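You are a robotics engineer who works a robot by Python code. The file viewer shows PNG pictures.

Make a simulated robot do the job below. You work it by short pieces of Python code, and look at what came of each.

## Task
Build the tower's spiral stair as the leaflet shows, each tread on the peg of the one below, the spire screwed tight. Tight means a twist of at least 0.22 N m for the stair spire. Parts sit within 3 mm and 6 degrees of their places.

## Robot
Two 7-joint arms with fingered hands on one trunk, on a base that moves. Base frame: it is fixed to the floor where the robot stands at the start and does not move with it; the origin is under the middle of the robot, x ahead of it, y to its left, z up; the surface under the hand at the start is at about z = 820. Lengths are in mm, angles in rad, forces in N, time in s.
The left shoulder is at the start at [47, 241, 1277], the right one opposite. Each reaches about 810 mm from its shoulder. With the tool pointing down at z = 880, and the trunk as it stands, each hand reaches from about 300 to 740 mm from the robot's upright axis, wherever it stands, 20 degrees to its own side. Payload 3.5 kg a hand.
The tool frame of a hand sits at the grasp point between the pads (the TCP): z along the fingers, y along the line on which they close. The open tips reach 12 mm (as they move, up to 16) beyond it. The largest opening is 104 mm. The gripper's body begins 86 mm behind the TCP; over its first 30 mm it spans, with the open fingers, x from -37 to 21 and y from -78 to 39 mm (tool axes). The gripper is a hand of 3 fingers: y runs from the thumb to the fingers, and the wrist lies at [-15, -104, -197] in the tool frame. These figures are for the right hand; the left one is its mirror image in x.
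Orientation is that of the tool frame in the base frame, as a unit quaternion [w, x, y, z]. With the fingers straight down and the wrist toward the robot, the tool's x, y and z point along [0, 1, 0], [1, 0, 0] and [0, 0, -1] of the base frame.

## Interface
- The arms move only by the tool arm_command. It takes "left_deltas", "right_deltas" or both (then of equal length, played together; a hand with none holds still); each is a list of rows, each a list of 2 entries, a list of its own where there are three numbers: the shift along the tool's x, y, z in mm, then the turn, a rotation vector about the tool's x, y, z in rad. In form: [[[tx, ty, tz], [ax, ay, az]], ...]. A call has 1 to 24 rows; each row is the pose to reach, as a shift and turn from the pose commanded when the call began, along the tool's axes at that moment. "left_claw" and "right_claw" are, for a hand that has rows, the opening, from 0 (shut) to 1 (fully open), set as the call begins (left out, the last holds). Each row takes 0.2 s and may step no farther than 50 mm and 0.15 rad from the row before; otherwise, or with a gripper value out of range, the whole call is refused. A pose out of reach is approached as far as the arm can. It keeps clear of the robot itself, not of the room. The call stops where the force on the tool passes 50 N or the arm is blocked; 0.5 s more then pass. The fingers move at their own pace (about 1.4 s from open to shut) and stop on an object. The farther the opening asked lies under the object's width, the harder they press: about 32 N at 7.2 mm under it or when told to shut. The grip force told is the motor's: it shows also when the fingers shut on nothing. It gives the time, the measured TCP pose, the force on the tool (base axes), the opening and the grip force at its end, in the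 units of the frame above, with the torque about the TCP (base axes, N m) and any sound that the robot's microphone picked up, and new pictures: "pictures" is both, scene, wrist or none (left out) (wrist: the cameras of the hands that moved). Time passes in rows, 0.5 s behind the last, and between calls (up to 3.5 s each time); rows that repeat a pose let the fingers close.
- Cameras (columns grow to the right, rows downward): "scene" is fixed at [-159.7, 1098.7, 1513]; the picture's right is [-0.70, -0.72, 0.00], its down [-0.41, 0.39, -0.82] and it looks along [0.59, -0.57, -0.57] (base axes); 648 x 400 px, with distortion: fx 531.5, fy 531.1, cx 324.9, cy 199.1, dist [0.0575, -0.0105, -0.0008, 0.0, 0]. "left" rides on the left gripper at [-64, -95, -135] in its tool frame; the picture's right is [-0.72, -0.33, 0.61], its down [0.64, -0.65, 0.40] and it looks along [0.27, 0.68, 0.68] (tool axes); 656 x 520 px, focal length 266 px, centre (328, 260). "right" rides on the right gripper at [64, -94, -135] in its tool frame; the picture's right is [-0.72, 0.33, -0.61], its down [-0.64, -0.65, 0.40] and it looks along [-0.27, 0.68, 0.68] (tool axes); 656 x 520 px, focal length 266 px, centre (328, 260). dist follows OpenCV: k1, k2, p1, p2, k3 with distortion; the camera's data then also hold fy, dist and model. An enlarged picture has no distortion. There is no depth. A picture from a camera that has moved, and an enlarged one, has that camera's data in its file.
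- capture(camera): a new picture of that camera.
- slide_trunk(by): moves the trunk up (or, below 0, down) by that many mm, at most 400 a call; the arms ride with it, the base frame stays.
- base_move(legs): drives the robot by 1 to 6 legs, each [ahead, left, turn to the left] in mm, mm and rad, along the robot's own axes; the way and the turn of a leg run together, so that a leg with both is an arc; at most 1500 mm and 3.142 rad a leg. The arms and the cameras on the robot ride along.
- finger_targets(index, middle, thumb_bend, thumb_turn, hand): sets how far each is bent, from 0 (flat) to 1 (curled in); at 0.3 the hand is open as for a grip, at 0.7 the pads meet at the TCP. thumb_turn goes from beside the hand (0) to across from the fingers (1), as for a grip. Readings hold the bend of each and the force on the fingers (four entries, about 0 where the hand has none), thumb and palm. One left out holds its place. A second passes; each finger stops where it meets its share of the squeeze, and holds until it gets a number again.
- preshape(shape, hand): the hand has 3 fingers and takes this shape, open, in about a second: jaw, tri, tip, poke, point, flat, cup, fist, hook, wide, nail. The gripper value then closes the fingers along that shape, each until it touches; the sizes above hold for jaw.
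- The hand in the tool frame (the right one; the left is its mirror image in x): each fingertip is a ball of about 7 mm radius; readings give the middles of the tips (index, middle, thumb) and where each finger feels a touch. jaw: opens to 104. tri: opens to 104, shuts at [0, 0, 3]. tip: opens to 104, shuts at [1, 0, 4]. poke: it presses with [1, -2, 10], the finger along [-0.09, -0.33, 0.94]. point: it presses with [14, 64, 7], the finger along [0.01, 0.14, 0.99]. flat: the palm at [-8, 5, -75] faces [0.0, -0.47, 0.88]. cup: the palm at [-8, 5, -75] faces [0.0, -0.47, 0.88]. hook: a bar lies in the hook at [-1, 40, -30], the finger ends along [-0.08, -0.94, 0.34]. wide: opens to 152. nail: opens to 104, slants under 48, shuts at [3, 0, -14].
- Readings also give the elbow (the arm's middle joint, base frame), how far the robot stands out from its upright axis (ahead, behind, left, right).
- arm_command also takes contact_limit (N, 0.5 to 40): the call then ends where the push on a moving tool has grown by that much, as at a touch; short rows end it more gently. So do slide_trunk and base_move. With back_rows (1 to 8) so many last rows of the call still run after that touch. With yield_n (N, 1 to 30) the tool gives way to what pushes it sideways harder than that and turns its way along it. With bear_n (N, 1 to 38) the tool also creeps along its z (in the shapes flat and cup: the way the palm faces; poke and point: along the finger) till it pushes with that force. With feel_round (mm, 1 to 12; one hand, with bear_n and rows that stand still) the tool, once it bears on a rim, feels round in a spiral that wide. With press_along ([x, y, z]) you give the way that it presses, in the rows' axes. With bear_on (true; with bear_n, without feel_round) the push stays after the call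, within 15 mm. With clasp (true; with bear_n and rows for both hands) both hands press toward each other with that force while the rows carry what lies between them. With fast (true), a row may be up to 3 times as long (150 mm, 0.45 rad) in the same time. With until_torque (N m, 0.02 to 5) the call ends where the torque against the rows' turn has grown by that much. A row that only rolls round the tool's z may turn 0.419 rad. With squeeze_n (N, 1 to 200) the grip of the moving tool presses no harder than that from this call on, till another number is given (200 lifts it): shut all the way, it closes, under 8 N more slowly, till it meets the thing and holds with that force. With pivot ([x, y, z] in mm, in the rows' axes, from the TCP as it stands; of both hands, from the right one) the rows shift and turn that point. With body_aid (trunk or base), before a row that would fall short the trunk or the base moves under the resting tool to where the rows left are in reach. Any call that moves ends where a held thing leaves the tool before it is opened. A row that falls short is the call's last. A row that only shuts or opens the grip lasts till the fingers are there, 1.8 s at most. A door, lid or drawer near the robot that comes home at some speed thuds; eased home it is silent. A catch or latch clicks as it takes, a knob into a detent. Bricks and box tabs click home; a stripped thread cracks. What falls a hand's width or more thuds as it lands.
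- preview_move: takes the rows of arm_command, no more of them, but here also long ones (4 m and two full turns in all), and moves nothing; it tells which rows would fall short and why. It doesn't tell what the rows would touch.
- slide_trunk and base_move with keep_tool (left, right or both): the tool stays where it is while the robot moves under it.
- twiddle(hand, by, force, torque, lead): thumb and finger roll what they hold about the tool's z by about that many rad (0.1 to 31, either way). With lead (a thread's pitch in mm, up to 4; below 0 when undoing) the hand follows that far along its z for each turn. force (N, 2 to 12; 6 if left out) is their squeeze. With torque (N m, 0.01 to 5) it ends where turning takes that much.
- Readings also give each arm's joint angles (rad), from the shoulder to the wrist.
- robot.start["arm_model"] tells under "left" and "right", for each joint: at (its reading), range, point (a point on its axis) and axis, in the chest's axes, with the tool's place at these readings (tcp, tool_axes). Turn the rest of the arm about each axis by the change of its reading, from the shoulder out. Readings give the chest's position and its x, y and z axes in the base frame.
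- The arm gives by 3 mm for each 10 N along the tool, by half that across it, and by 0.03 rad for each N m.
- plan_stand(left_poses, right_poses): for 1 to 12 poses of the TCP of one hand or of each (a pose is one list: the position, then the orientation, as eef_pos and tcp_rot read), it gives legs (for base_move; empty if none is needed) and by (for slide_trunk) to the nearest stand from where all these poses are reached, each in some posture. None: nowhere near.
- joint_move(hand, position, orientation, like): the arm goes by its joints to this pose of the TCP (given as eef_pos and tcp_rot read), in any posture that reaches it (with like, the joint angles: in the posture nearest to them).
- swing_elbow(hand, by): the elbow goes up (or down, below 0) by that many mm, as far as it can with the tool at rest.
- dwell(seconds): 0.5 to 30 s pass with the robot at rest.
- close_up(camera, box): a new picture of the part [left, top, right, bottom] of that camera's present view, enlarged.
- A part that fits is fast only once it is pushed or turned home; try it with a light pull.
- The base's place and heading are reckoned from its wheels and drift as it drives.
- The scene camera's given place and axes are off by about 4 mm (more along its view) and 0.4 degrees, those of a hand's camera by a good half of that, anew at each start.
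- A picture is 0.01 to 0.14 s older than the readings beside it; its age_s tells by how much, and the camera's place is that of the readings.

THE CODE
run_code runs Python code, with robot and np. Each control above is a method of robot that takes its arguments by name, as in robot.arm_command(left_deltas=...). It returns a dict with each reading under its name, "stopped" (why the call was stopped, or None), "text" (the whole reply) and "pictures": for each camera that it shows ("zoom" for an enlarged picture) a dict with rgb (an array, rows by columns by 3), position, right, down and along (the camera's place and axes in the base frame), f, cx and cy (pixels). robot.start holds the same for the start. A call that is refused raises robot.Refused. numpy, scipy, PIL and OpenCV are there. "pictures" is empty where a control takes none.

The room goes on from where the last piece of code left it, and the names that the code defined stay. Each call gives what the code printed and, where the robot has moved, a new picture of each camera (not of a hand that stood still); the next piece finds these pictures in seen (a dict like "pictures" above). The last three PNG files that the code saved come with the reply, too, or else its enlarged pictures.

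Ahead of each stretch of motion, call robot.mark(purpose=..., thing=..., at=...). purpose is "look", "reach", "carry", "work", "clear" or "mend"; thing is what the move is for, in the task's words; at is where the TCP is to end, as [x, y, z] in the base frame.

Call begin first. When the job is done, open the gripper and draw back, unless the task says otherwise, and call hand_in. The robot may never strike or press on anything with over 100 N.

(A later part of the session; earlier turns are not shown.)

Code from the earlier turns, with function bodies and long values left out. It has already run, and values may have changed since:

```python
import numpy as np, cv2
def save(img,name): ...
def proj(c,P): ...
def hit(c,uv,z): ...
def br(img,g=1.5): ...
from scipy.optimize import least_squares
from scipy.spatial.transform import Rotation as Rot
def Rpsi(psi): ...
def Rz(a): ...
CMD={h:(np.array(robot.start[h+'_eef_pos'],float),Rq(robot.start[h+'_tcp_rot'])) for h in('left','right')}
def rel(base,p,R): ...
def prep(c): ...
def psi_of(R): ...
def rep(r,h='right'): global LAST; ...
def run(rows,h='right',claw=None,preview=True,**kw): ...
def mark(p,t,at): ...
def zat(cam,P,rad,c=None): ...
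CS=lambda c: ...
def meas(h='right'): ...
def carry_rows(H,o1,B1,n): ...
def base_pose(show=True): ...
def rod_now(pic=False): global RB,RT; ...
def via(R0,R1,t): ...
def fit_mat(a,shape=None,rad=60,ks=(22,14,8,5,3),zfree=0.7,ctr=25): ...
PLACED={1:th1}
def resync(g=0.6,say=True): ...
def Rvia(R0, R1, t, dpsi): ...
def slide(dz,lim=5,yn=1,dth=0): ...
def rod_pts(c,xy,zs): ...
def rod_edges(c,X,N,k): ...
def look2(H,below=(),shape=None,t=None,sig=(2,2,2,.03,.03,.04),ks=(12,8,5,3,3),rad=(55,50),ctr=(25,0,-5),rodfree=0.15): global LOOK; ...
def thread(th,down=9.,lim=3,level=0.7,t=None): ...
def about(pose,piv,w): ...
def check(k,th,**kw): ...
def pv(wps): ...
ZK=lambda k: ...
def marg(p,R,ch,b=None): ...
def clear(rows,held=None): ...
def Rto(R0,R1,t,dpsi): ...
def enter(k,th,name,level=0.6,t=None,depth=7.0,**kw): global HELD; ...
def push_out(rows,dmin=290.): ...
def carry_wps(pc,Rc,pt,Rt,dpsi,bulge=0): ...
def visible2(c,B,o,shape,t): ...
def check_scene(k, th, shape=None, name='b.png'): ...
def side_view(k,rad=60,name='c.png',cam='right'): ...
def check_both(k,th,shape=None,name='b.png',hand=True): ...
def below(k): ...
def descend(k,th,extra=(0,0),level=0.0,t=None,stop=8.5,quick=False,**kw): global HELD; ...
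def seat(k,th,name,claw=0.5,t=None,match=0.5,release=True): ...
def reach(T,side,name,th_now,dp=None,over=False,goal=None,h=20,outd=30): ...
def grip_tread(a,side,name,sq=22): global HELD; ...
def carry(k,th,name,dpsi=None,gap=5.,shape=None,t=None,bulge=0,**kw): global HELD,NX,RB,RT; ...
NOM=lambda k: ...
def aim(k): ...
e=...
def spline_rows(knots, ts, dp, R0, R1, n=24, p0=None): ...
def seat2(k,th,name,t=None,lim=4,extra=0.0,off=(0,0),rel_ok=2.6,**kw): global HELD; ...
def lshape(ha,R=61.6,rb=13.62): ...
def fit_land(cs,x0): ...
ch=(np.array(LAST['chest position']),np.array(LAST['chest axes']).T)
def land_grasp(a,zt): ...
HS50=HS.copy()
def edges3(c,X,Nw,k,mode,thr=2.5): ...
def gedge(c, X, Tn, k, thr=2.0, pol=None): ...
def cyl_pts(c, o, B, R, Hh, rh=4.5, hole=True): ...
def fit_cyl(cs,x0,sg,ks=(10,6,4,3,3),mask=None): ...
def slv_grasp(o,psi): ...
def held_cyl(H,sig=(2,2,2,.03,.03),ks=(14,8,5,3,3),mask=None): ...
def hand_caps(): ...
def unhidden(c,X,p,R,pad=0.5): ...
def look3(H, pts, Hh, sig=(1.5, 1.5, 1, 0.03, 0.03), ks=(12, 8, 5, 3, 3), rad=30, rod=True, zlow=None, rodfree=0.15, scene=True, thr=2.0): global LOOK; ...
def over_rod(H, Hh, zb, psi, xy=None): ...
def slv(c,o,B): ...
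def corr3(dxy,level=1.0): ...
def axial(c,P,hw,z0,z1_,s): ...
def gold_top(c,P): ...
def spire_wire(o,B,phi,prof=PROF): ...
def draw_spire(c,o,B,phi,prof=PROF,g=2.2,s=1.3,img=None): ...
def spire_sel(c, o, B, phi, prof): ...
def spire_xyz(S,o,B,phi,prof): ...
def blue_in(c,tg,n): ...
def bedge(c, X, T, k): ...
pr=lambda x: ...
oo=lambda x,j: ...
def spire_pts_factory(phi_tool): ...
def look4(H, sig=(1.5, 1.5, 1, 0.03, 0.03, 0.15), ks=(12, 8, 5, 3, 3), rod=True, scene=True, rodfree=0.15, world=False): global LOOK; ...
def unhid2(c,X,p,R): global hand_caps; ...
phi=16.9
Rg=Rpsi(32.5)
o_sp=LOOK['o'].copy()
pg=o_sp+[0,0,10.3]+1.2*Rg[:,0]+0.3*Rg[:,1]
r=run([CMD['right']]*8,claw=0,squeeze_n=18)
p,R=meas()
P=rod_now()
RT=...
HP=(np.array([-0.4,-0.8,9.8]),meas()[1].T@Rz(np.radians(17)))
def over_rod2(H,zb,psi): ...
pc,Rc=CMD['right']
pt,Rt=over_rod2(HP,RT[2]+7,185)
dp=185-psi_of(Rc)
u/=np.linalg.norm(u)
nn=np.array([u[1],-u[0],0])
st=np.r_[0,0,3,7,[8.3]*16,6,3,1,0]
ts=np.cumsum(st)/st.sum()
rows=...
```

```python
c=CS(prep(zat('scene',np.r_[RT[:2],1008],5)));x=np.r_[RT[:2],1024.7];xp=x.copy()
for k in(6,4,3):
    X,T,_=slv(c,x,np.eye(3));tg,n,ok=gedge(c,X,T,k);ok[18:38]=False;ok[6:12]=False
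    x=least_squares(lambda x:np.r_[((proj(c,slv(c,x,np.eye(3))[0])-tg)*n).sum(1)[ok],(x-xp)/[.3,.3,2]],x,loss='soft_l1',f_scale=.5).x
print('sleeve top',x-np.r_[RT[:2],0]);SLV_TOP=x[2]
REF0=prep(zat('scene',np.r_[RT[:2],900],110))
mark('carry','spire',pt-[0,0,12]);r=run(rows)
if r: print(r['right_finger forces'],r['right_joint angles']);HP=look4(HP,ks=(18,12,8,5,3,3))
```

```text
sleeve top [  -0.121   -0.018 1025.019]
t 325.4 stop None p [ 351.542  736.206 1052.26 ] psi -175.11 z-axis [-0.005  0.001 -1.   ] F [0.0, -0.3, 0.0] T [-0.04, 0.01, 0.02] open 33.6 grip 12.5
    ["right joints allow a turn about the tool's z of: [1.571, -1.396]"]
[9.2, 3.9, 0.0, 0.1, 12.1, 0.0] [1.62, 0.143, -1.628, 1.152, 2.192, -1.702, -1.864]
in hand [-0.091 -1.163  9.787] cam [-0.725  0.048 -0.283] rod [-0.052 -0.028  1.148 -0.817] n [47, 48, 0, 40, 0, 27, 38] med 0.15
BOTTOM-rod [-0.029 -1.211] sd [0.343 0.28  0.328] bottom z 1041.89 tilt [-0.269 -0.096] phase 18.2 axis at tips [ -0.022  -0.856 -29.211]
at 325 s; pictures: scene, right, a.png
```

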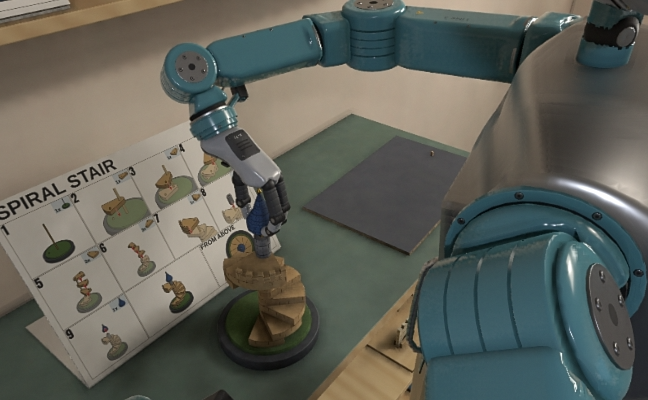

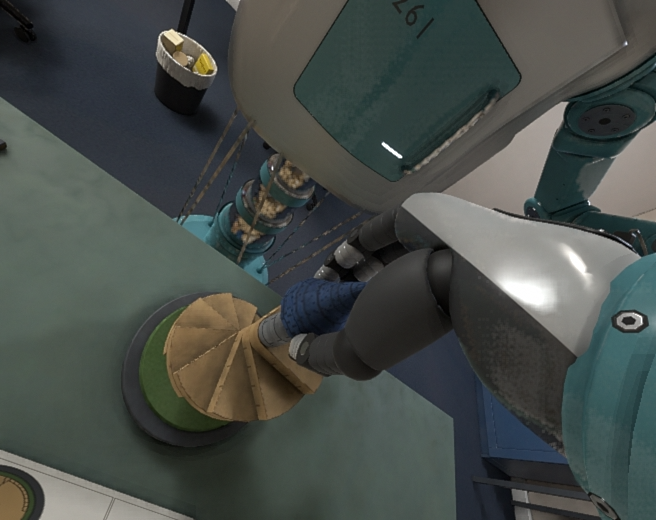

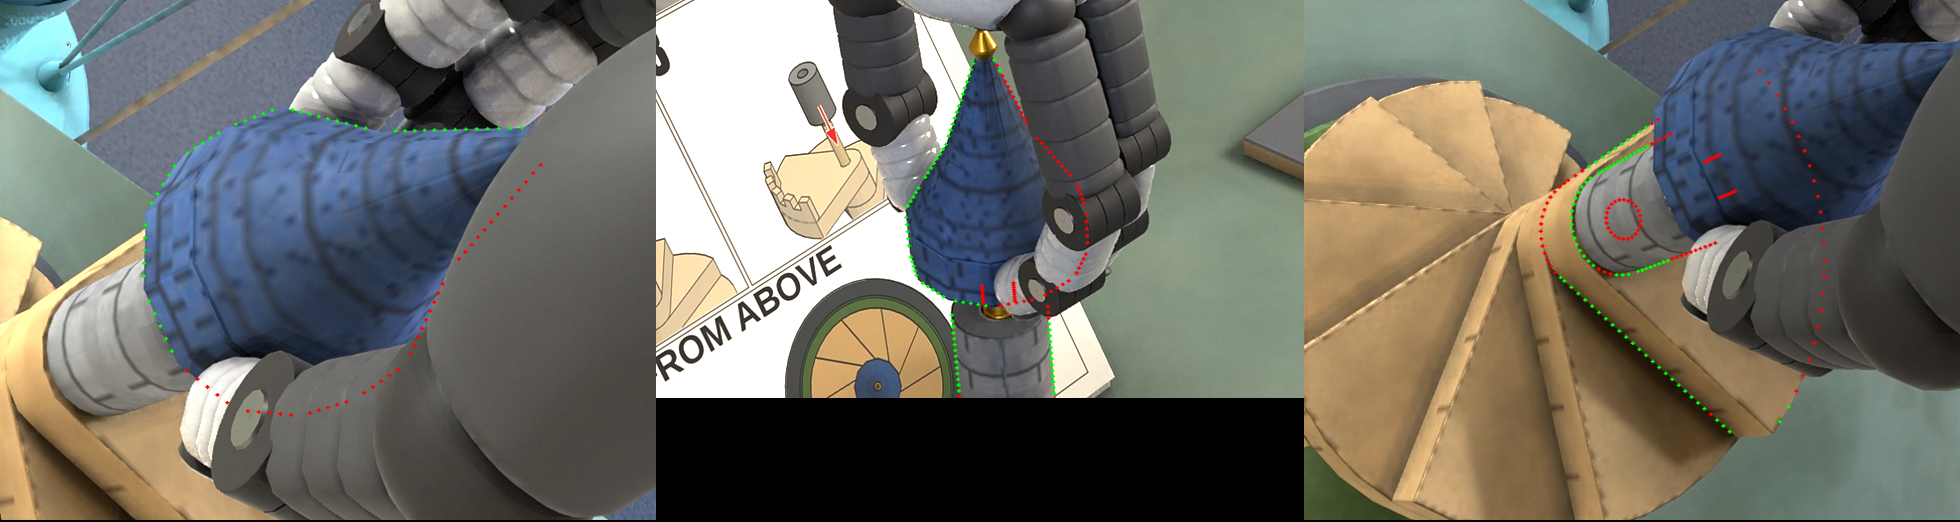

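```python
p1,R1=corr3(-LOOK['err']+[0.1,-0.05],0.6);gap=LOOK['ob'][2]-RT[2]
mark('work','spire',p1-[0,0,LOOK['ob'][2]-1024.2])
r=run([(p1-[0,0,z],R1) for z in np.r_[gap-4,gap-1.5,gap+np.arange(0,9.1,1.3)]],contact_limit=3.5)
print(r['right_finger forces'],[k for k in r if 'sound' in k or 'hear' in k]);HP=look4(HP)
```

```text
t 327.8 stop stopped in row 9 (right hand): the force on the tool changed by as much as was asked; the commanded pose now lies on the row's line, as far along as the tool got p [ 351.89   737.734 1038.307] psi -175.18 z-axis [-0.011 -0.006 -1.   ] F [-0.2, 0.5, -2.2] T [0.0, 0.03, 0.05] open 34.6 grip 15.7
    ["right joints allow a turn about the tool's z of: [4.363, -1.396]", "stopped in row 9 (right hand): the force on the tool changed by as much as was asked; the commanded pose now lies on the row's line, as far along as the tool got"]
[11.0, 5.8, 0.1, 0.0, 14.3, 0.0] []
in hand [-0.313 -1.159  9.875] cam [-0.254 -0.755 -0.704] rod [-0.14  -0.02   0.529 -0.536] n [47, 42, 0, 28, 0, 35, 26] med 0.18
BOTTOM-rod [-0.035  0.325] sd [0.34  0.252 0.274] bottom z 1028.82 tilt [ 0.183 -0.19 ] phase 16.7 axis at tips [  0.045  -0.893 -29.122]
at 328 s; pictures: scene, right, a.png
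```

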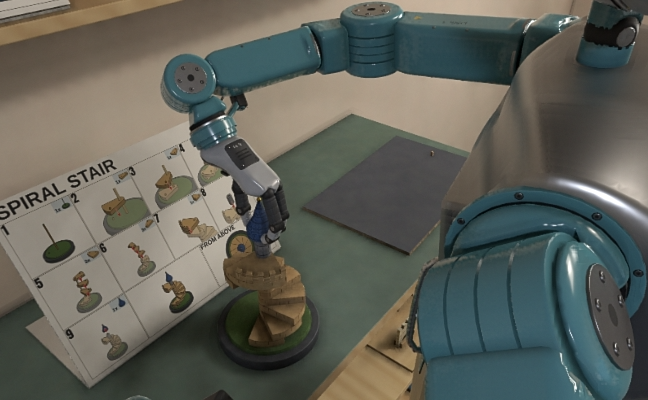

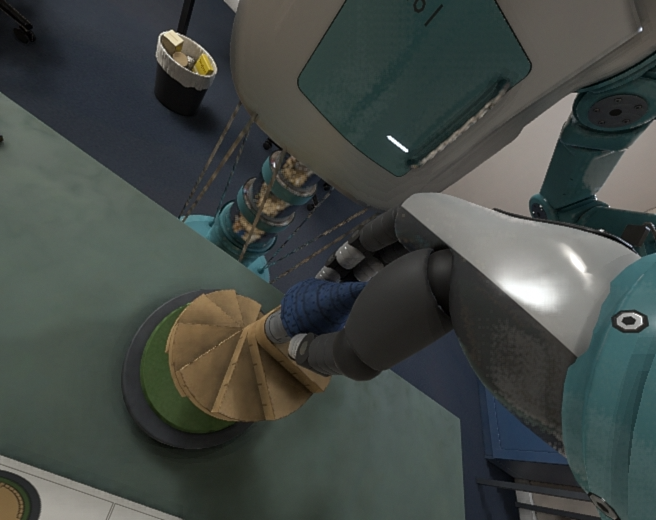

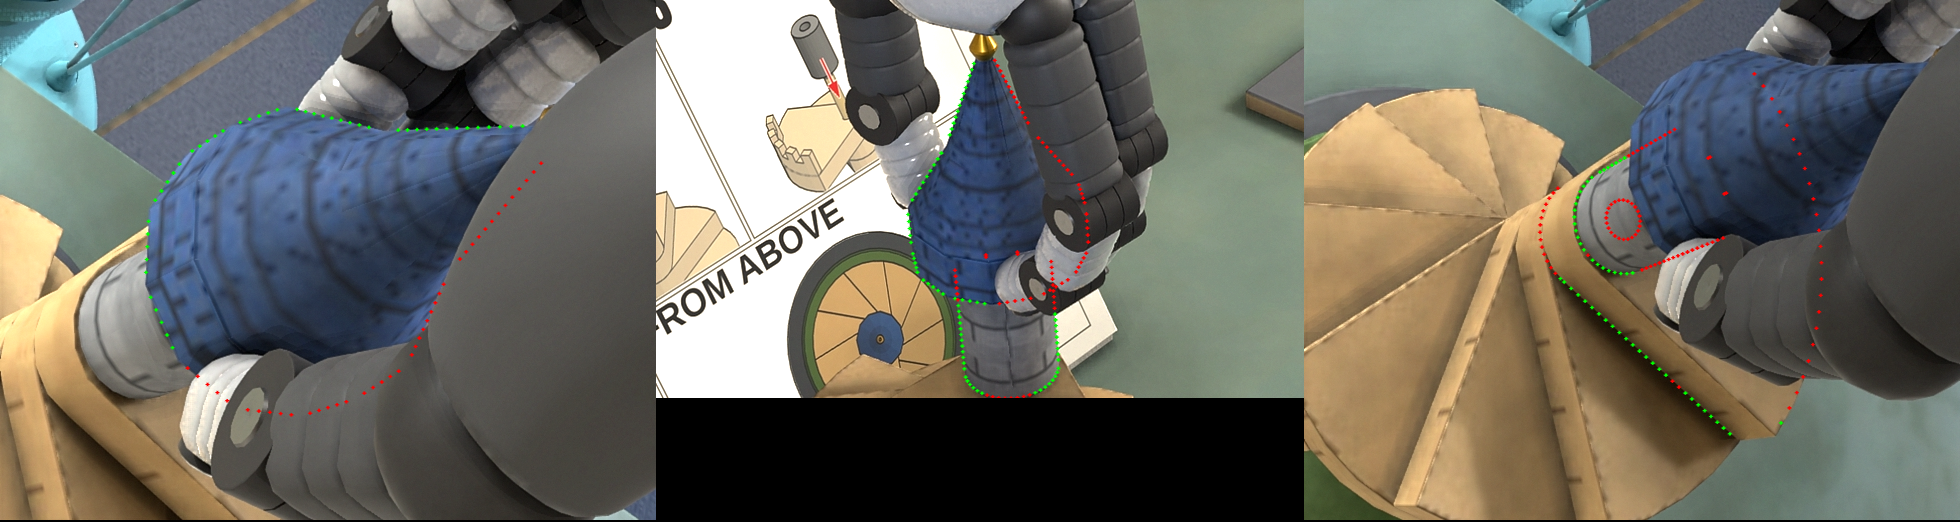

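```python
def turn_rows(ang,o,n,step=0.147,ease=(0.45,0.85),pc=None,Rc=None,dz=0.):
    # clockwise (seen from above) by ang about the line through o along n
    if pc is None: pc,Rc=CMD['right']
    m=max(2,int(np.ceil(abs(ang)/step+2*sum(1-v for v in ease))));w=np.ones(m)
    for i,v in enumerate(ease):
        if m>2*i+2: w[i]=v;w[-1-i]=v
    out=[]
    for t in np.cumsum(w)/w.sum():
        Q_=Rot.from_rotvec(-n*ang*t).as_matrix();out.append((o+Q_@(pc-o)+[0,0,dz*t],Q_@Rc))
    return out
CMD['right']=(LOOK['pt'],LOOK['Rt']);nv=(LOOK['B'][:,2]+[0,0,1.])/2;nv/=np.linalg.norm(nv);o=LOOK['o']+[0,0,6]
rows=turn_rows(3.3,o,nv);print(len(rows));clear(rows)
Z0=LOOK['o'][2];mark('work','spire',LOOK['pt']-[0,0,4.6])
r=run(rows,bear_n=3,until_torque=0.16)
if r: print(r['right_finger forces'],r['right_joint angles'],r['right_fingertips']);HP=look4(HP)
```

```text
24
rod [22 22 22 22 22 22 22 22 22 22 22 22 22 22 22 22 22 22 22 22 22 22 22 22] leaflet 180 spire 725
low [1027 1027 1027 1027 1027 1027 1027 1027 1027 1027 1027 1027 1027 1027 1027 1027 1027 1027 1027 1027 1027 1027 1027 1027]
PREVIEW right hand would fall short: row 23, 24 (row 23: joint 6, 7 at its end (1 is at the shoulder); short by 2.0 mm and 1.606 rad; another posture of the arm reaches the last pose; with body_aid the robot looks for a place from which the rows are in reach)
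right fingertips at the last pose, as now bent (base frame): [[378.0, 742.0, 1035.0], [374.0, 726.0, 1035.0], [327.0, 740.0, 1036.0]]
at 328 s; pictures: scene
```

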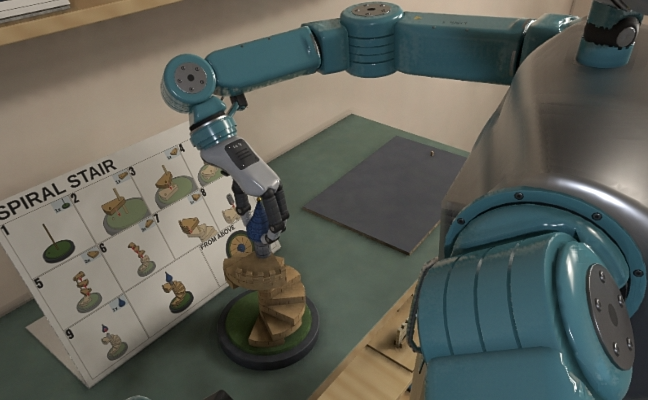

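```python
def turn(ang,o,n,step=0.147,ease=(0.45,0.85),dz=0.,claw=None,shift=(0,0,0),lead_rows=0,**kw):
    pc,Rc=CMD['right'];m=max(2,int(np.ceil(abs(ang)/step+2*sum(1-v for v in ease))));w=np.ones(m)
    for i,v in enumerate(ease):
        if m>2*i+2: w[i]=v;w[-1-i]=v
    d=[[[0,0,0],[0,0,0]]]*lead_rows
    for t in np.cumsum(w)/w.sum():
        Q_=Rot.from_rotvec(-n*ang*t).as_matrix();p=o+Q_@(pc-o)+t*(np.array(shift)+[0,0,dz]);d.append([(Rc.T@(p-pc)).tolist(),(Rc.T@(-n*ang*t)).tolist()])
    t_=robot.preview_move(right_deltas=d)['text']
    if not t_.startswith('every row'): print('PREVIEW',t_);return None
    if claw is not None: kw['right_claw']=float(claw)
    r=robot.arm_command(right_deltas=d,**kw);rep(r,'right')
    CMD['right']=meas() if r['stopped'] or 'bear_n' in kw else (p,Q_@Rc)
    return r
r=turn(3.3,o,nv,bear_n=3,until_torque=0.16)
if r: print(r['right_finger forces'],r['right_joint angles'],r['right_fingertips'],r['right_mean force'] if 'right_mean force' in r else '');HP=look4(HP)
```

```text
t 332.9 stop None p [ 354.302  737.177 1037.597] psi -3.67 z-axis [ 0.008  0.016 -1.   ] F [-1.7, -5.6, 3.0] T [-0.05, 0.0, 0.04] open 32.8 grip 18.1
    ["right joints allow a turn about the tool's z of: [1.047, -4.712]"]
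[11.0, 6.3, 0.1, 0.0, 18.7, 0.0] [1.534, 0.222, -1.616, 2.005, 0.878, -1.904, 2.096] [[6.0, 22.6, 3.6], [-11.2, 20.8, 4.2], [0.1, -27.4, 3.2]] 
in hand [-0.548 -1.595  9.664] cam [ 0.088 -0.3    1.454] rod [-0.011  0.024  0.196 -0.366] n [47, 47, 25, 34, 17] med 0.15
BOTTOM-rod [ 0.717 -0.234] sd [0.407 0.28  0.479] bottom z 1027.24 tilt [ 0.101 -0.058] phase 8.0 axis at tips [  0.074  -1.203 -29.329]
at 333 s; pictures: scene, right, a.png
```

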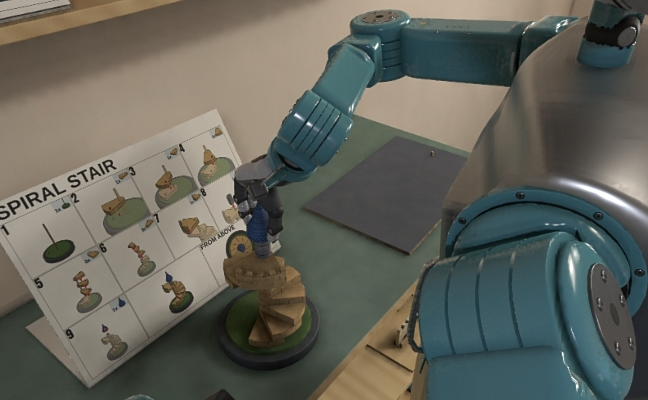

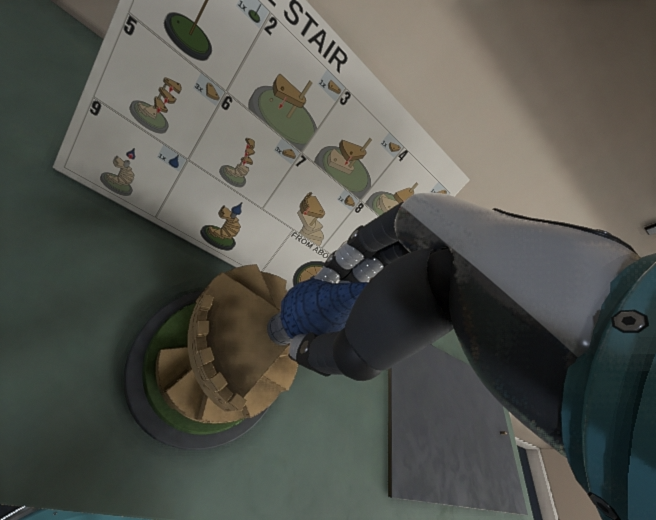

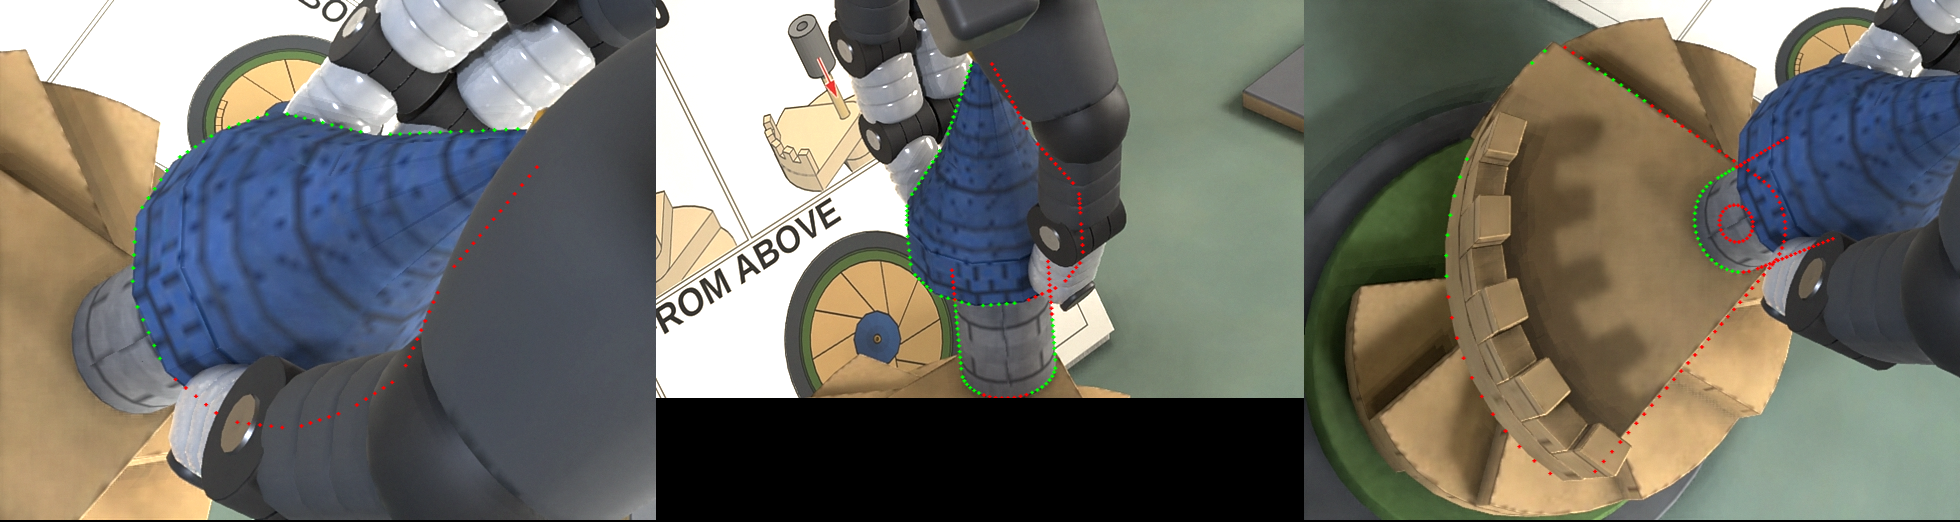

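```python
def wind_back(psi_to=186,claw=0.6):
    global HP
    CMD['right']=(LOOK['pt'],LOOK['Rt']);pc,Rc=CMD['right'];ang=np.radians((psi_to-psi_of(Rc))%360);o_,B_=np.r_[RT[:2],LOOK['o'][2]],Rz(np.arctan2(LOOK['B'][1,0],LOOK['B'][0,0]))
    m=int(np.ceil(ang/0.33+1.6));w=np.ones(m);w[[0,-1]]=0.4;w[[1,-2]]=0.8
    d=[[[0,0,0],[0,0,0]]]+[[[0,0,0],[0,0,-float(ang*t)]] for t in np.cumsum(w)/w.sum()]
    t_=robot.preview_move(right_deltas=d)['text']
    if not t_.startswith('every row'): print('PREVIEW',t_);return None
    r=robot.arm_command(right_deltas=d,right_claw=claw);rep(r,'right');CMD['right']=(pc,Rc@Rz(-ang));print(r['right_joint angles'])
    p,R=meas();HP=look4((R.T@(o_-p),R.T@B_),sig=(2,2,2,.006,.006,.1),ks=(16,10,6,4,3));return r
mark('work','spire',LOOK['pt']);r=wind_back()
P=rod_now() if False else None
```

```text
t 337.8 stop None p [ 352.02   738.735 1037.525] psi -174.14 z-axis [ 0.002  0.011 -1.   ] F [0.2, 0.7, -0.3] T [-0.01, -0.02, 0.03] open 62.3 grip 0.1
    ["right joints allow a turn about the tool's z of: [4.363, -1.396]"]
[1.569, 0.136, -1.585, 1.14, 2.124, -1.714, -1.881]
in hand [ 0.123 -0.067  9.399] cam [-0.714 -0.556 -1.021] rod [ 0.013 -0.024  0.077 -0.217] n [55, 55, 0, 33, 0, 30, 0] med 0.17
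BOTTOM-rod [-0.729  0.697] sd [0.211 0.194 0.189] bottom z 1028.55 tilt [ 0.073 -0.038] phase 5.9 axis at tips [ -0.238  -0.224 -29.599]
at 338 s; pictures: scene, right, a.png
```

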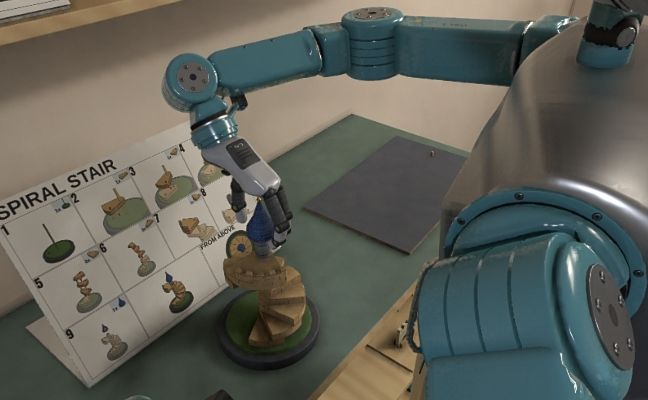

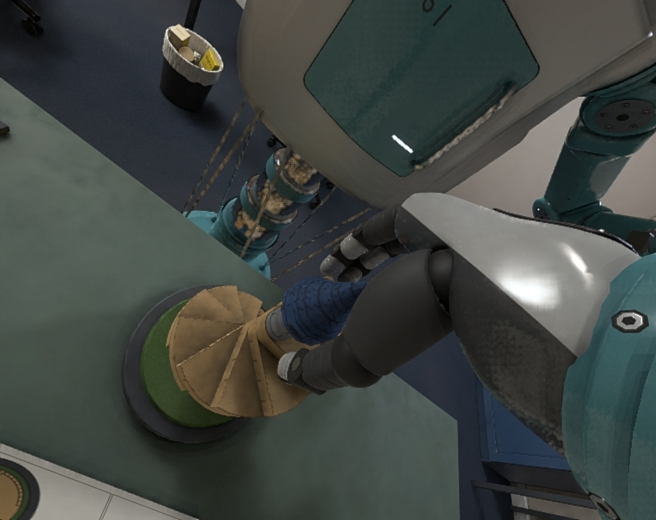

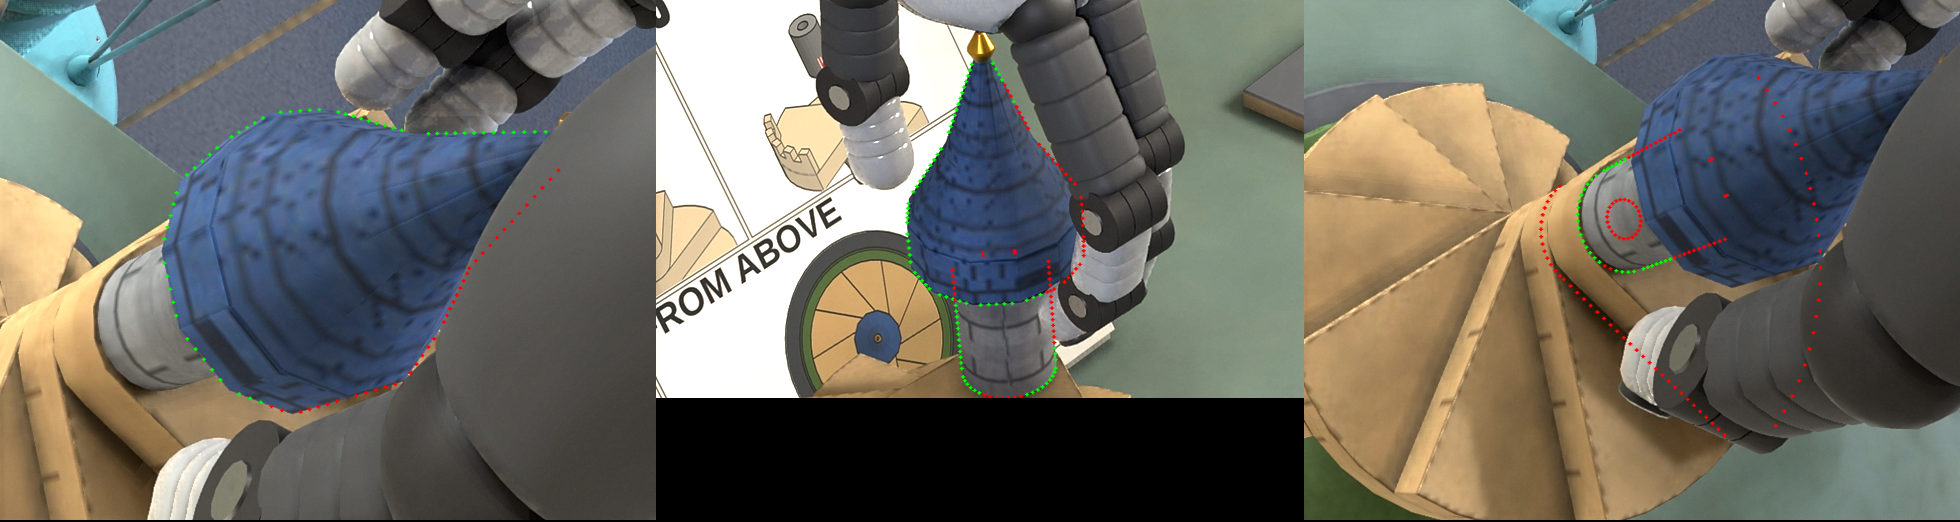

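```python
def base_check(ref=None,name='c.png'):
    ref=ref or REF0;cur=prep(zat('scene',np.r_[RT0_ref[:2],900],110));a,b=CS(ref),CS(cur)
    # corners of the low treads and the base, tracked between the two pictures
    g0,g1=[np.clip(c['_g']*1.5,0,255).astype(np.uint8) for c in(ref,cur)];out={}
    for nm,k in(('t1',1),('t2',2),('t3',3),('t4',4),('t8',8),('t9',9),('land',10)):
        ha=49.5 if k==10 else 26.9;res=[]
        for s in(-1,1):
            X=np.r_[RT0_ref[:2]+61.5*e(PLACED[k]+s*ha),ZK(k)-3];uv=proj(a,X).astype(np.float32)
            q,st,er=cv2.calcOpticalFlowPyrLK(g0,g1,uv.reshape(1,1,2),None,winSize=(21,21),maxLevel=2)
            res.append(np.round(hit(b,q[0,0],X[2])[:2]-X[:2],1).tolist())
        out[nm]=res
    print(out);save(np.hstack([br(ref['rgb'],1.4),br(cur['rgb'],1.4),np.clip(128+2*(cur['rgb'].astype(int)-ref['rgb']),0,255).astype(np.uint8)]),name)
RT0_ref=RT.copy();base_check()
```

```text
{'t1': [[-0.1, 0.2], [-0.1, 0.0]], 't2': [[-0.2, 0.1], [-0.1, 0.1]], 't3': [[-0.0, 0.1], [-0.4, 0.2]], 't4': [[-0.3, 0.2], [-4.7, 15.5]], 't8': [[-0.2, 0.1], [-1.0, 0.4]], 't9': [[-0.3, 0.1], [-0.1, 0.1]], 'land': [[-0.6, 0.2], [6.0, -4.5]]}
at 338 s; pictures: c.png
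```

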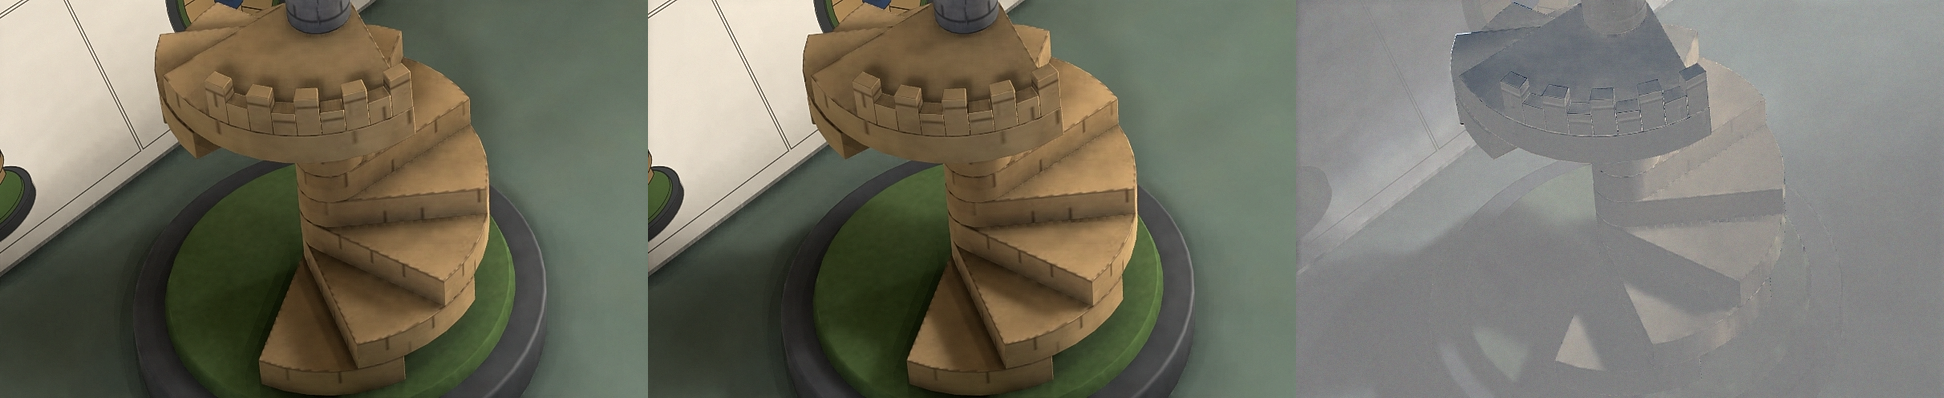

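```python
def regrip(sq=18,goal=(0,-0.4,9.8)):
    pt,Rt=LOOK['pt'],LOOK['Rt'];CMD['right']=(pt,Rt);n=(LOOK['B'][:,2]+[0,0,1.])/2;n/=np.linalg.norm(n)
    R1=Rot.from_rotvec(0.8*np.cross(-Rt[:,2],n)).as_matrix()@Rt;p1=LOOK['o']-R1@np.array(goal);print('regrip shift',p1-pt)
    r=run([(p1,R1)]*4,claw=0,squeeze_n=sq);print(r['right_finger forces'],r['right_fingertips']);return r
def stroke(ang=3.45,step=0.16,**kw):
    m=min(24,int(np.ceil(ang/step+1.4)));w=np.ones(m)
    if m>4: w[[0,-1]]=0.45;w[[1,-2]]=0.85
    d=[[[0,0,0],[0,0,float(ang*t)]] for t in np.cumsum(w)/w.sum()]
    t_=robot.preview_move(right_deltas=d)['text']
    if not t_.startswith('every row'): print('PREVIEW',t_);return None
    r=robot.arm_command(right_deltas=d,**kw);rep(r,'right');CMD['right']=meas();print(r['right_finger forces'],r['right_joint angles']);return r
r=regrip()
r=stroke(3.4,bear_n=3,yield_n=2.5,until_torque=0.16)
if r: HP=look4((np.array([0,-0.6,9.8]),HP[1]),sig=(1.5,1.5,1,.02,.02,.15))
```

```text
regrip shift [-0.301 -0.083  0.4  ]
t 339.0 stop None p [ 351.755  737.488 1036.87 ] psi -174.28 z-axis [ 0.005  0.008 -1.   ] F [-2.9, 0.1, 0.0] T [0.04, 0.03, -0.02] open 34.9 grip 5.4
    ["right joints allow a turn about the tool's z of: [4.363, -1.396]"]
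[2.0, 1.1, 0.0, 0.1, 1.3, 0.1] [[5.3, 25.1, 5.7], [-11.5, 23.4, 3.7], [-0.2, -27.8, 2.4]]
t 344.0 stop None p [ 354.15   735.075 1036.335] psi -9.36 z-axis [ 0.013  0.012 -1.   ] F [-2.2, -1.3, 2.7] T [0.01, 0.0, 0.05] open 31.7 grip 18.1
    ["right joints allow a turn about the tool's z of: [0.873, -4.712]"]
[12.6, 5.0, 0.0, 0.0, 18.4, 0.1] [1.442, 0.188, -1.536, 1.967, 0.826, -2.026, 2.115]
in hand [-0.629 -0.934  9.317] cam [-1.308 -1.398  0.151] rod [-0.006  0.027  0.273 -0.377] n [46, 46, 25, 32, 17] med 0.15
BOTTOM-rod [ 0.745 -0.335] sd [0.457 0.328 0.466] bottom z 1026.70 tilt [-0.186  0.181] phase 23.2 axis at tips [  0.044  -0.645 -29.676]
at 344 s; pictures: scene, right, a.png
```

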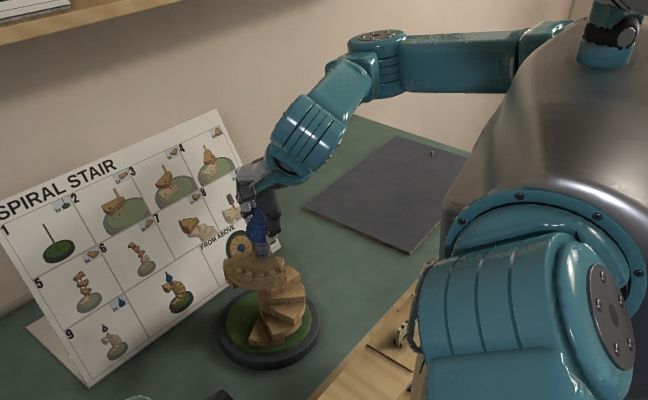

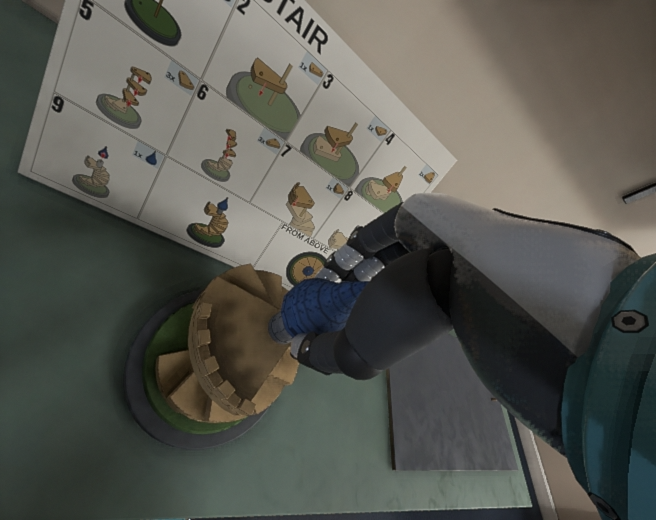

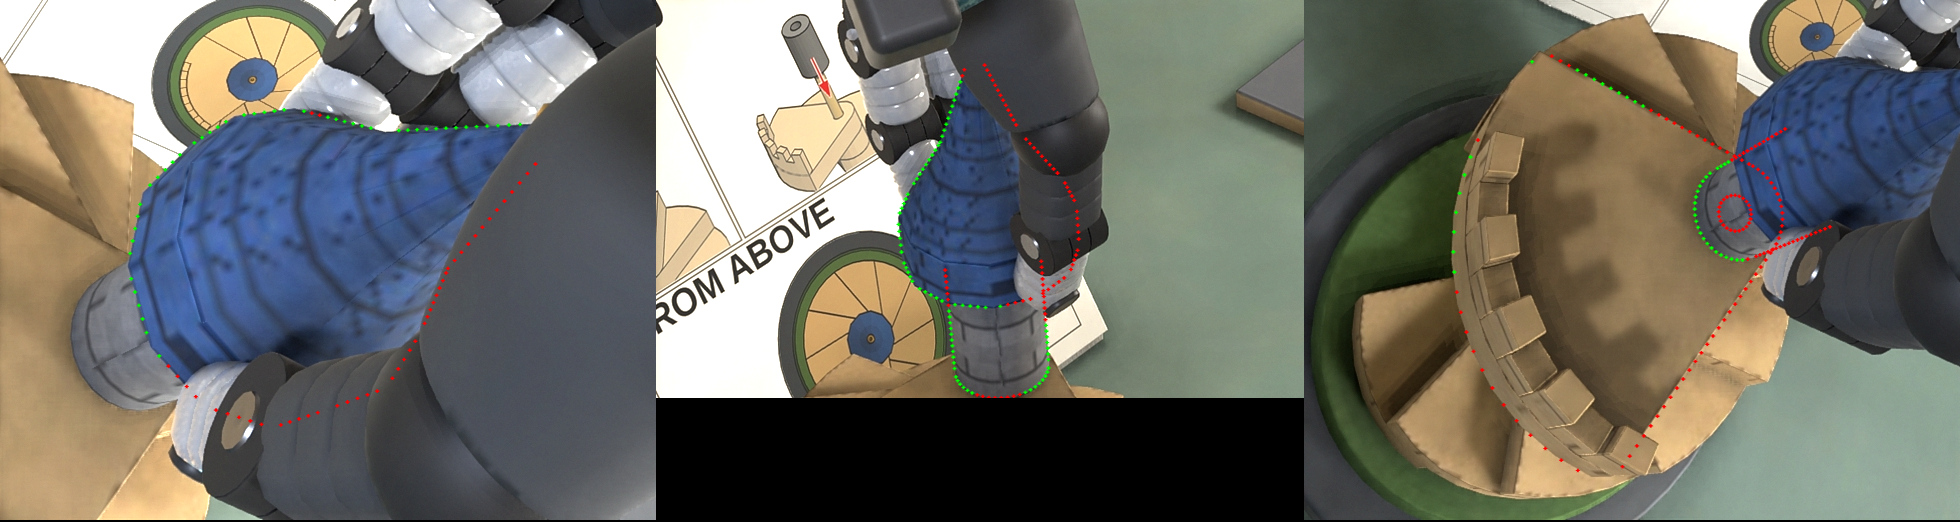

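```python
def cycle(ang=3.3,psi_to=190,tq=0.16):
    global HP
    r=wind_back(psi_to)
    if r is None or r['stopped'] or np.linalg.norm(HP[0]-[0,-0.4,9.6])>4: return None
    regrip()
    r=stroke(ang,bear_n=3,yield_n=2.5,until_torque=tq)
    if r is None: return None
    HP=look4((np.array([-0.3,-0.8,9.6]),meas()[1].T@Rz(np.radians(LOOK_phase()-np.degrees(0)))),sig=(1.5,1.5,1,.02,.02,.3)) if False else look4((np.array([-0.3,-0.8,9.6]),HP[1]),sig=(1.5,1.5,1,.02,.02,.15))
    return r
for i in range(2):
    r=cycle()
    print('----')
    if r is None or r['stopped']: break
```

```text
t 348.3 stop None p [ 352.556  736.648 1035.182] psi -169.88 z-axis [ 0.002 -0.001 -1.   ] F [0.4, 0.0, 0.2] T [0.03, 0.0, 0.02] open 60.4 grip 0.1
    ["right joints allow a turn about the tool's z of: [4.538, -1.222]"]
[1.58, 0.106, -1.606, 1.108, 2.124, -1.756, -1.946]
in hand [-1.213  0.283  7.075] cam [-0.648  0.223 -0.515] rod [ 0.008 -0.025  0.22  -0.261] n [51, 66, 0, 35, 0, 34, 2] med 0.14
BOTTOM-rod [-0.62   0.619] sd [0.215 0.19  0.17 ] bottom z 1027.93 tilt [0.046 0.013] phase 22.9 axis at tips [ -1.179   0.17  -31.925]
regrip shift [-0.871  1.072  2.724]
t 349.6 stop None p [ 351.136  736.987 1037.138] psi -169.88 z-axis [ 0.005 -0.002 -1.   ] F [-1.1, -0.1, -0.2] T [0.0, 0.0, 0.03] open 38.8 grip 9.5
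    ["right joints allow a turn about the tool's z of: [4.538, -1.222]"]
[0.2, 1.4, 0.0, 0.1, 0.3, 0.0] [[6.0, 27.2, 4.2], [-11.8, 23.7, 3.8], [0.0, -29.8, 2.7]]
t 354.5 stop None p [ 354.229  737.08  1035.683] psi 1.31 z-axis [ 0.004  0.007 -1.   ] F [0.4, -1.8, 2.1] T [0.03, -0.08, 0.02] open 34.5 grip 17.8
    ["right joints allow a turn about the tool's z of: [1.222, -4.538]"]
[11.0, 5.7, 0.0, 0.0, 16.8, 0.1] [1.494, 0.246, -1.573, 2.033, 0.829, -1.901, 1.986]
in hand [-0.804 -0.926  9.372] cam [-0.334 -0.514 -0.126] rod [ 0.003  0.036  0.149 -0.259] n [47, 46, 24, 39, 9] med 0.13
BOTTOM-rod [0.177 0.058] sd [0.402 0.276 0.429] bottom z 1026.53 tilt [-0.072  0.109] phase 16.0 axis at tips [ -0.466  -0.751 -29.626]
----
t 358.5 stop None p [ 352.554  737.001 1036.704] psi -170.21 z-axis [-0.002  0.001 -1.   ] F [0.6, 0.5, -0.2] T [0.0, -0.01, -0.02] open 61.8 grip 0.1
    ["right joints allow a turn about the tool's z of: [4.538, -1.222]"]
[1.573, 0.108, -1.593, 1.112, 2.119, -1.758, -1.936]
in hand [-0.892 -0.523  9.029] cam [-0.389 -0.149  0.242] rod [ 0.016 -0.021  0.099 -0.165] n [51, 56, 34, 36, 0] med 0.17
BOTTOM-rod [-0.702  0.684] sd [0.21  0.182 0.185] bottom z 1027.28 tilt [0.011 0.024] phase 15.8 axis at tips [ -0.945  -0.457 -29.971]
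regrip shift [-0.045  0.906  0.771]
t 359.8 stop None p [ 351.386  737.133 1036.295] psi -170.46 z-axis [-0.001 -0.001 -1.   ] F [-0.3, 0.6, -0.4] T [0.03, 0.02, 0.0] open 38.4 grip 6.7
    ["right joints allow a turn about the tool's z of: [4.538, -1.222]"]
[0.3, 1.9, 0.0, 0.1, 1.4, 0.1] [[6.2, 28.6, 3.7], [-11.5, 23.6, 4.2], [-0.1, -27.8, 2.6]]
t 364.9 stop None p [ 353.324  736.712 1033.912] psi 0.40 z-axis [ 0.007  0.008 -1.   ] F [-0.3, -1.5, 5.3] T [0.02, 0.02, 0.02] open 33.5 grip 18.2
    ["right joints allow a turn about the tool's z of: [1.047, -4.538]"]
[11.2, 6.7, 0.1, 0.0, 15.4, 0.0] [1.464, 0.237, -1.553, 2.025, 0.803, -1.927, 1.983]
in hand [-1.736 -0.484  8.614] cam [-0.588 -1.375 -0.184] rod [-0.004  0.029  0.235 -0.279] n [45, 47, 22, 39, 11] med 0.14
BOTTOM-rod [ 0.427 -0.049] sd [0.421 0.289 0.445] bottom z 1025.73 tilt [-0.104 -0.024] phase 7.4 axis at tips [ -1.398  -0.186 -30.383]
----
at 365 s; pictures: scene, right, a.png
```

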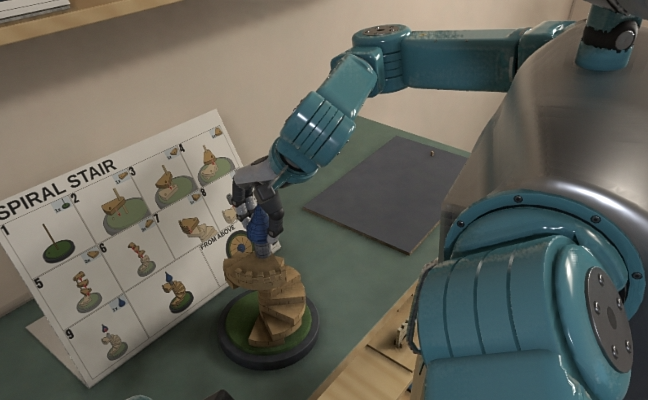

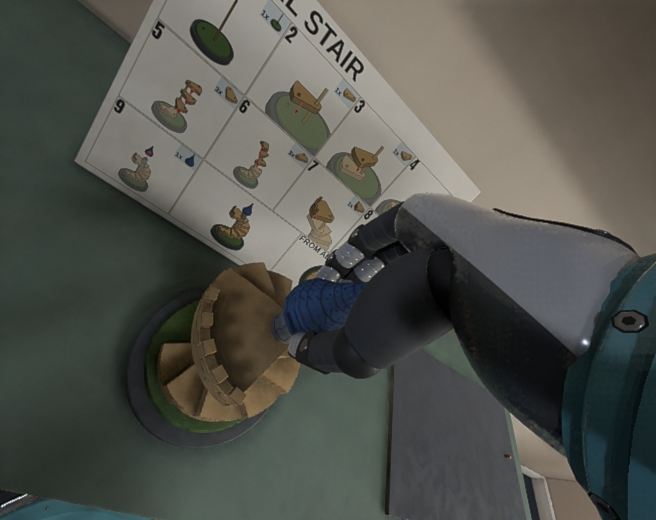

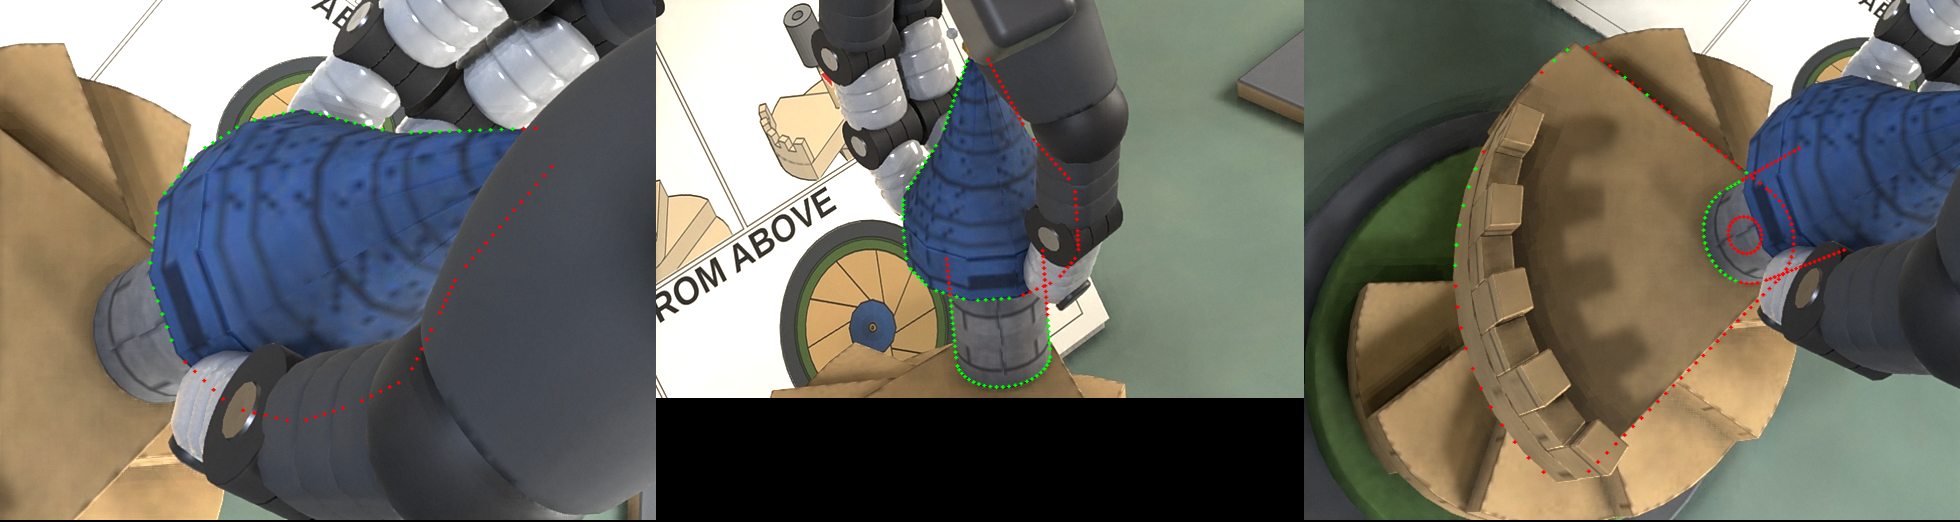

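```python
r=cycle();base_check()
```

```text
t 369.4 stop None p [ 352.671  737.544 1033.243] psi -169.93 z-axis [-0.001 -0.002 -1.   ] F [0.0, 0.1, 0.0] T [-0.01, -0.04, -0.01] open 61.6 grip 0.0
    ["right joints allow a turn about the tool's z of: [4.538, -1.222]"]
[1.552, 0.103, -1.573, 1.1, 2.089, -1.772, -1.939]
in hand [-0.86  -0.041  6.906] cam [-0.462 -0.686 -0.56 ] rod [ 0.015 -0.022  0.199 -0.191] n [52, 59, 34, 44, 1] med 0.15
BOTTOM-rod [-0.606  0.647] sd [0.213 0.181 0.182] bottom z 1026.61 tilt [0.007 0.012] phase 7.3 axis at tips [ -0.803  -0.027 -32.094]
regrip shift [-0.506  0.776  2.893]
t 370.7 stop None p [ 352.326  737.451 1035.578] psi -169.93 z-axis [ 0.006  0.005 -1.   ] F [-1.7, -0.4, 0.0] T [0.02, 0.0, 0.05] open 36.1 grip 3.7
    ["right joints allow a turn about the tool's z of: [4.538, -1.222]"]
[0.6, 1.0, 0.1, 0.0, 0.4, 0.0] [[7.4, 25.4, 3.6], [-10.5, 21.7, 3.7], [0.8, -30.1, 2.5]]
t 375.6 stop None p [ 354.598  735.363 1034.203] psi 1.05 z-axis [ 0.004  0.016 -1.   ] F [-2.1, -4.0, 2.7] T [0.02, 0.07, 0.07] open 33.2 grip 17.8
    ["right joints allow a turn about the tool's z of: [1.222, -4.538]"]
[11.5, 4.3, 0.0, 0.1, 17.6, 0.1] [1.415, 0.253, -1.513, 2.035, 0.757, -1.941, 1.936]
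in hand [ 0.374 -1.677  9.555] cam [-0.193 -1.122 -0.106] rod [-0.013 -0.005 -0.089 -0.074] n [49, 50, 22, 39, 1] med 0.14
BOTTOM-rod [0.283 0.117] sd [0.378 0.258 0.4  ] bottom z 1025.16 tilt [-0.087  0.056] phase 25.4 axis at tips [  1.061  -1.521 -29.439]
{'t1': [[-0.1, 0.3], [-0.1, 0.1]], 't2': [[-0.2, 0.2], [-0.0, 0.1]], 't3': [[-0.1, 0.2], [-0.4, 0.3]], 't4': [[-0.3, 0.3], [-4.5, 15.3]], 't8': [[-0.0, 0.1], [-1.4, 0.7]], 't9': [[-0.5, 0.1], [-0.4, 0.3]], 'land': [[-1.3, 0.6], [5.1, -3.7]]}
at 376 s; pictures: scene, a.png, c.png
```

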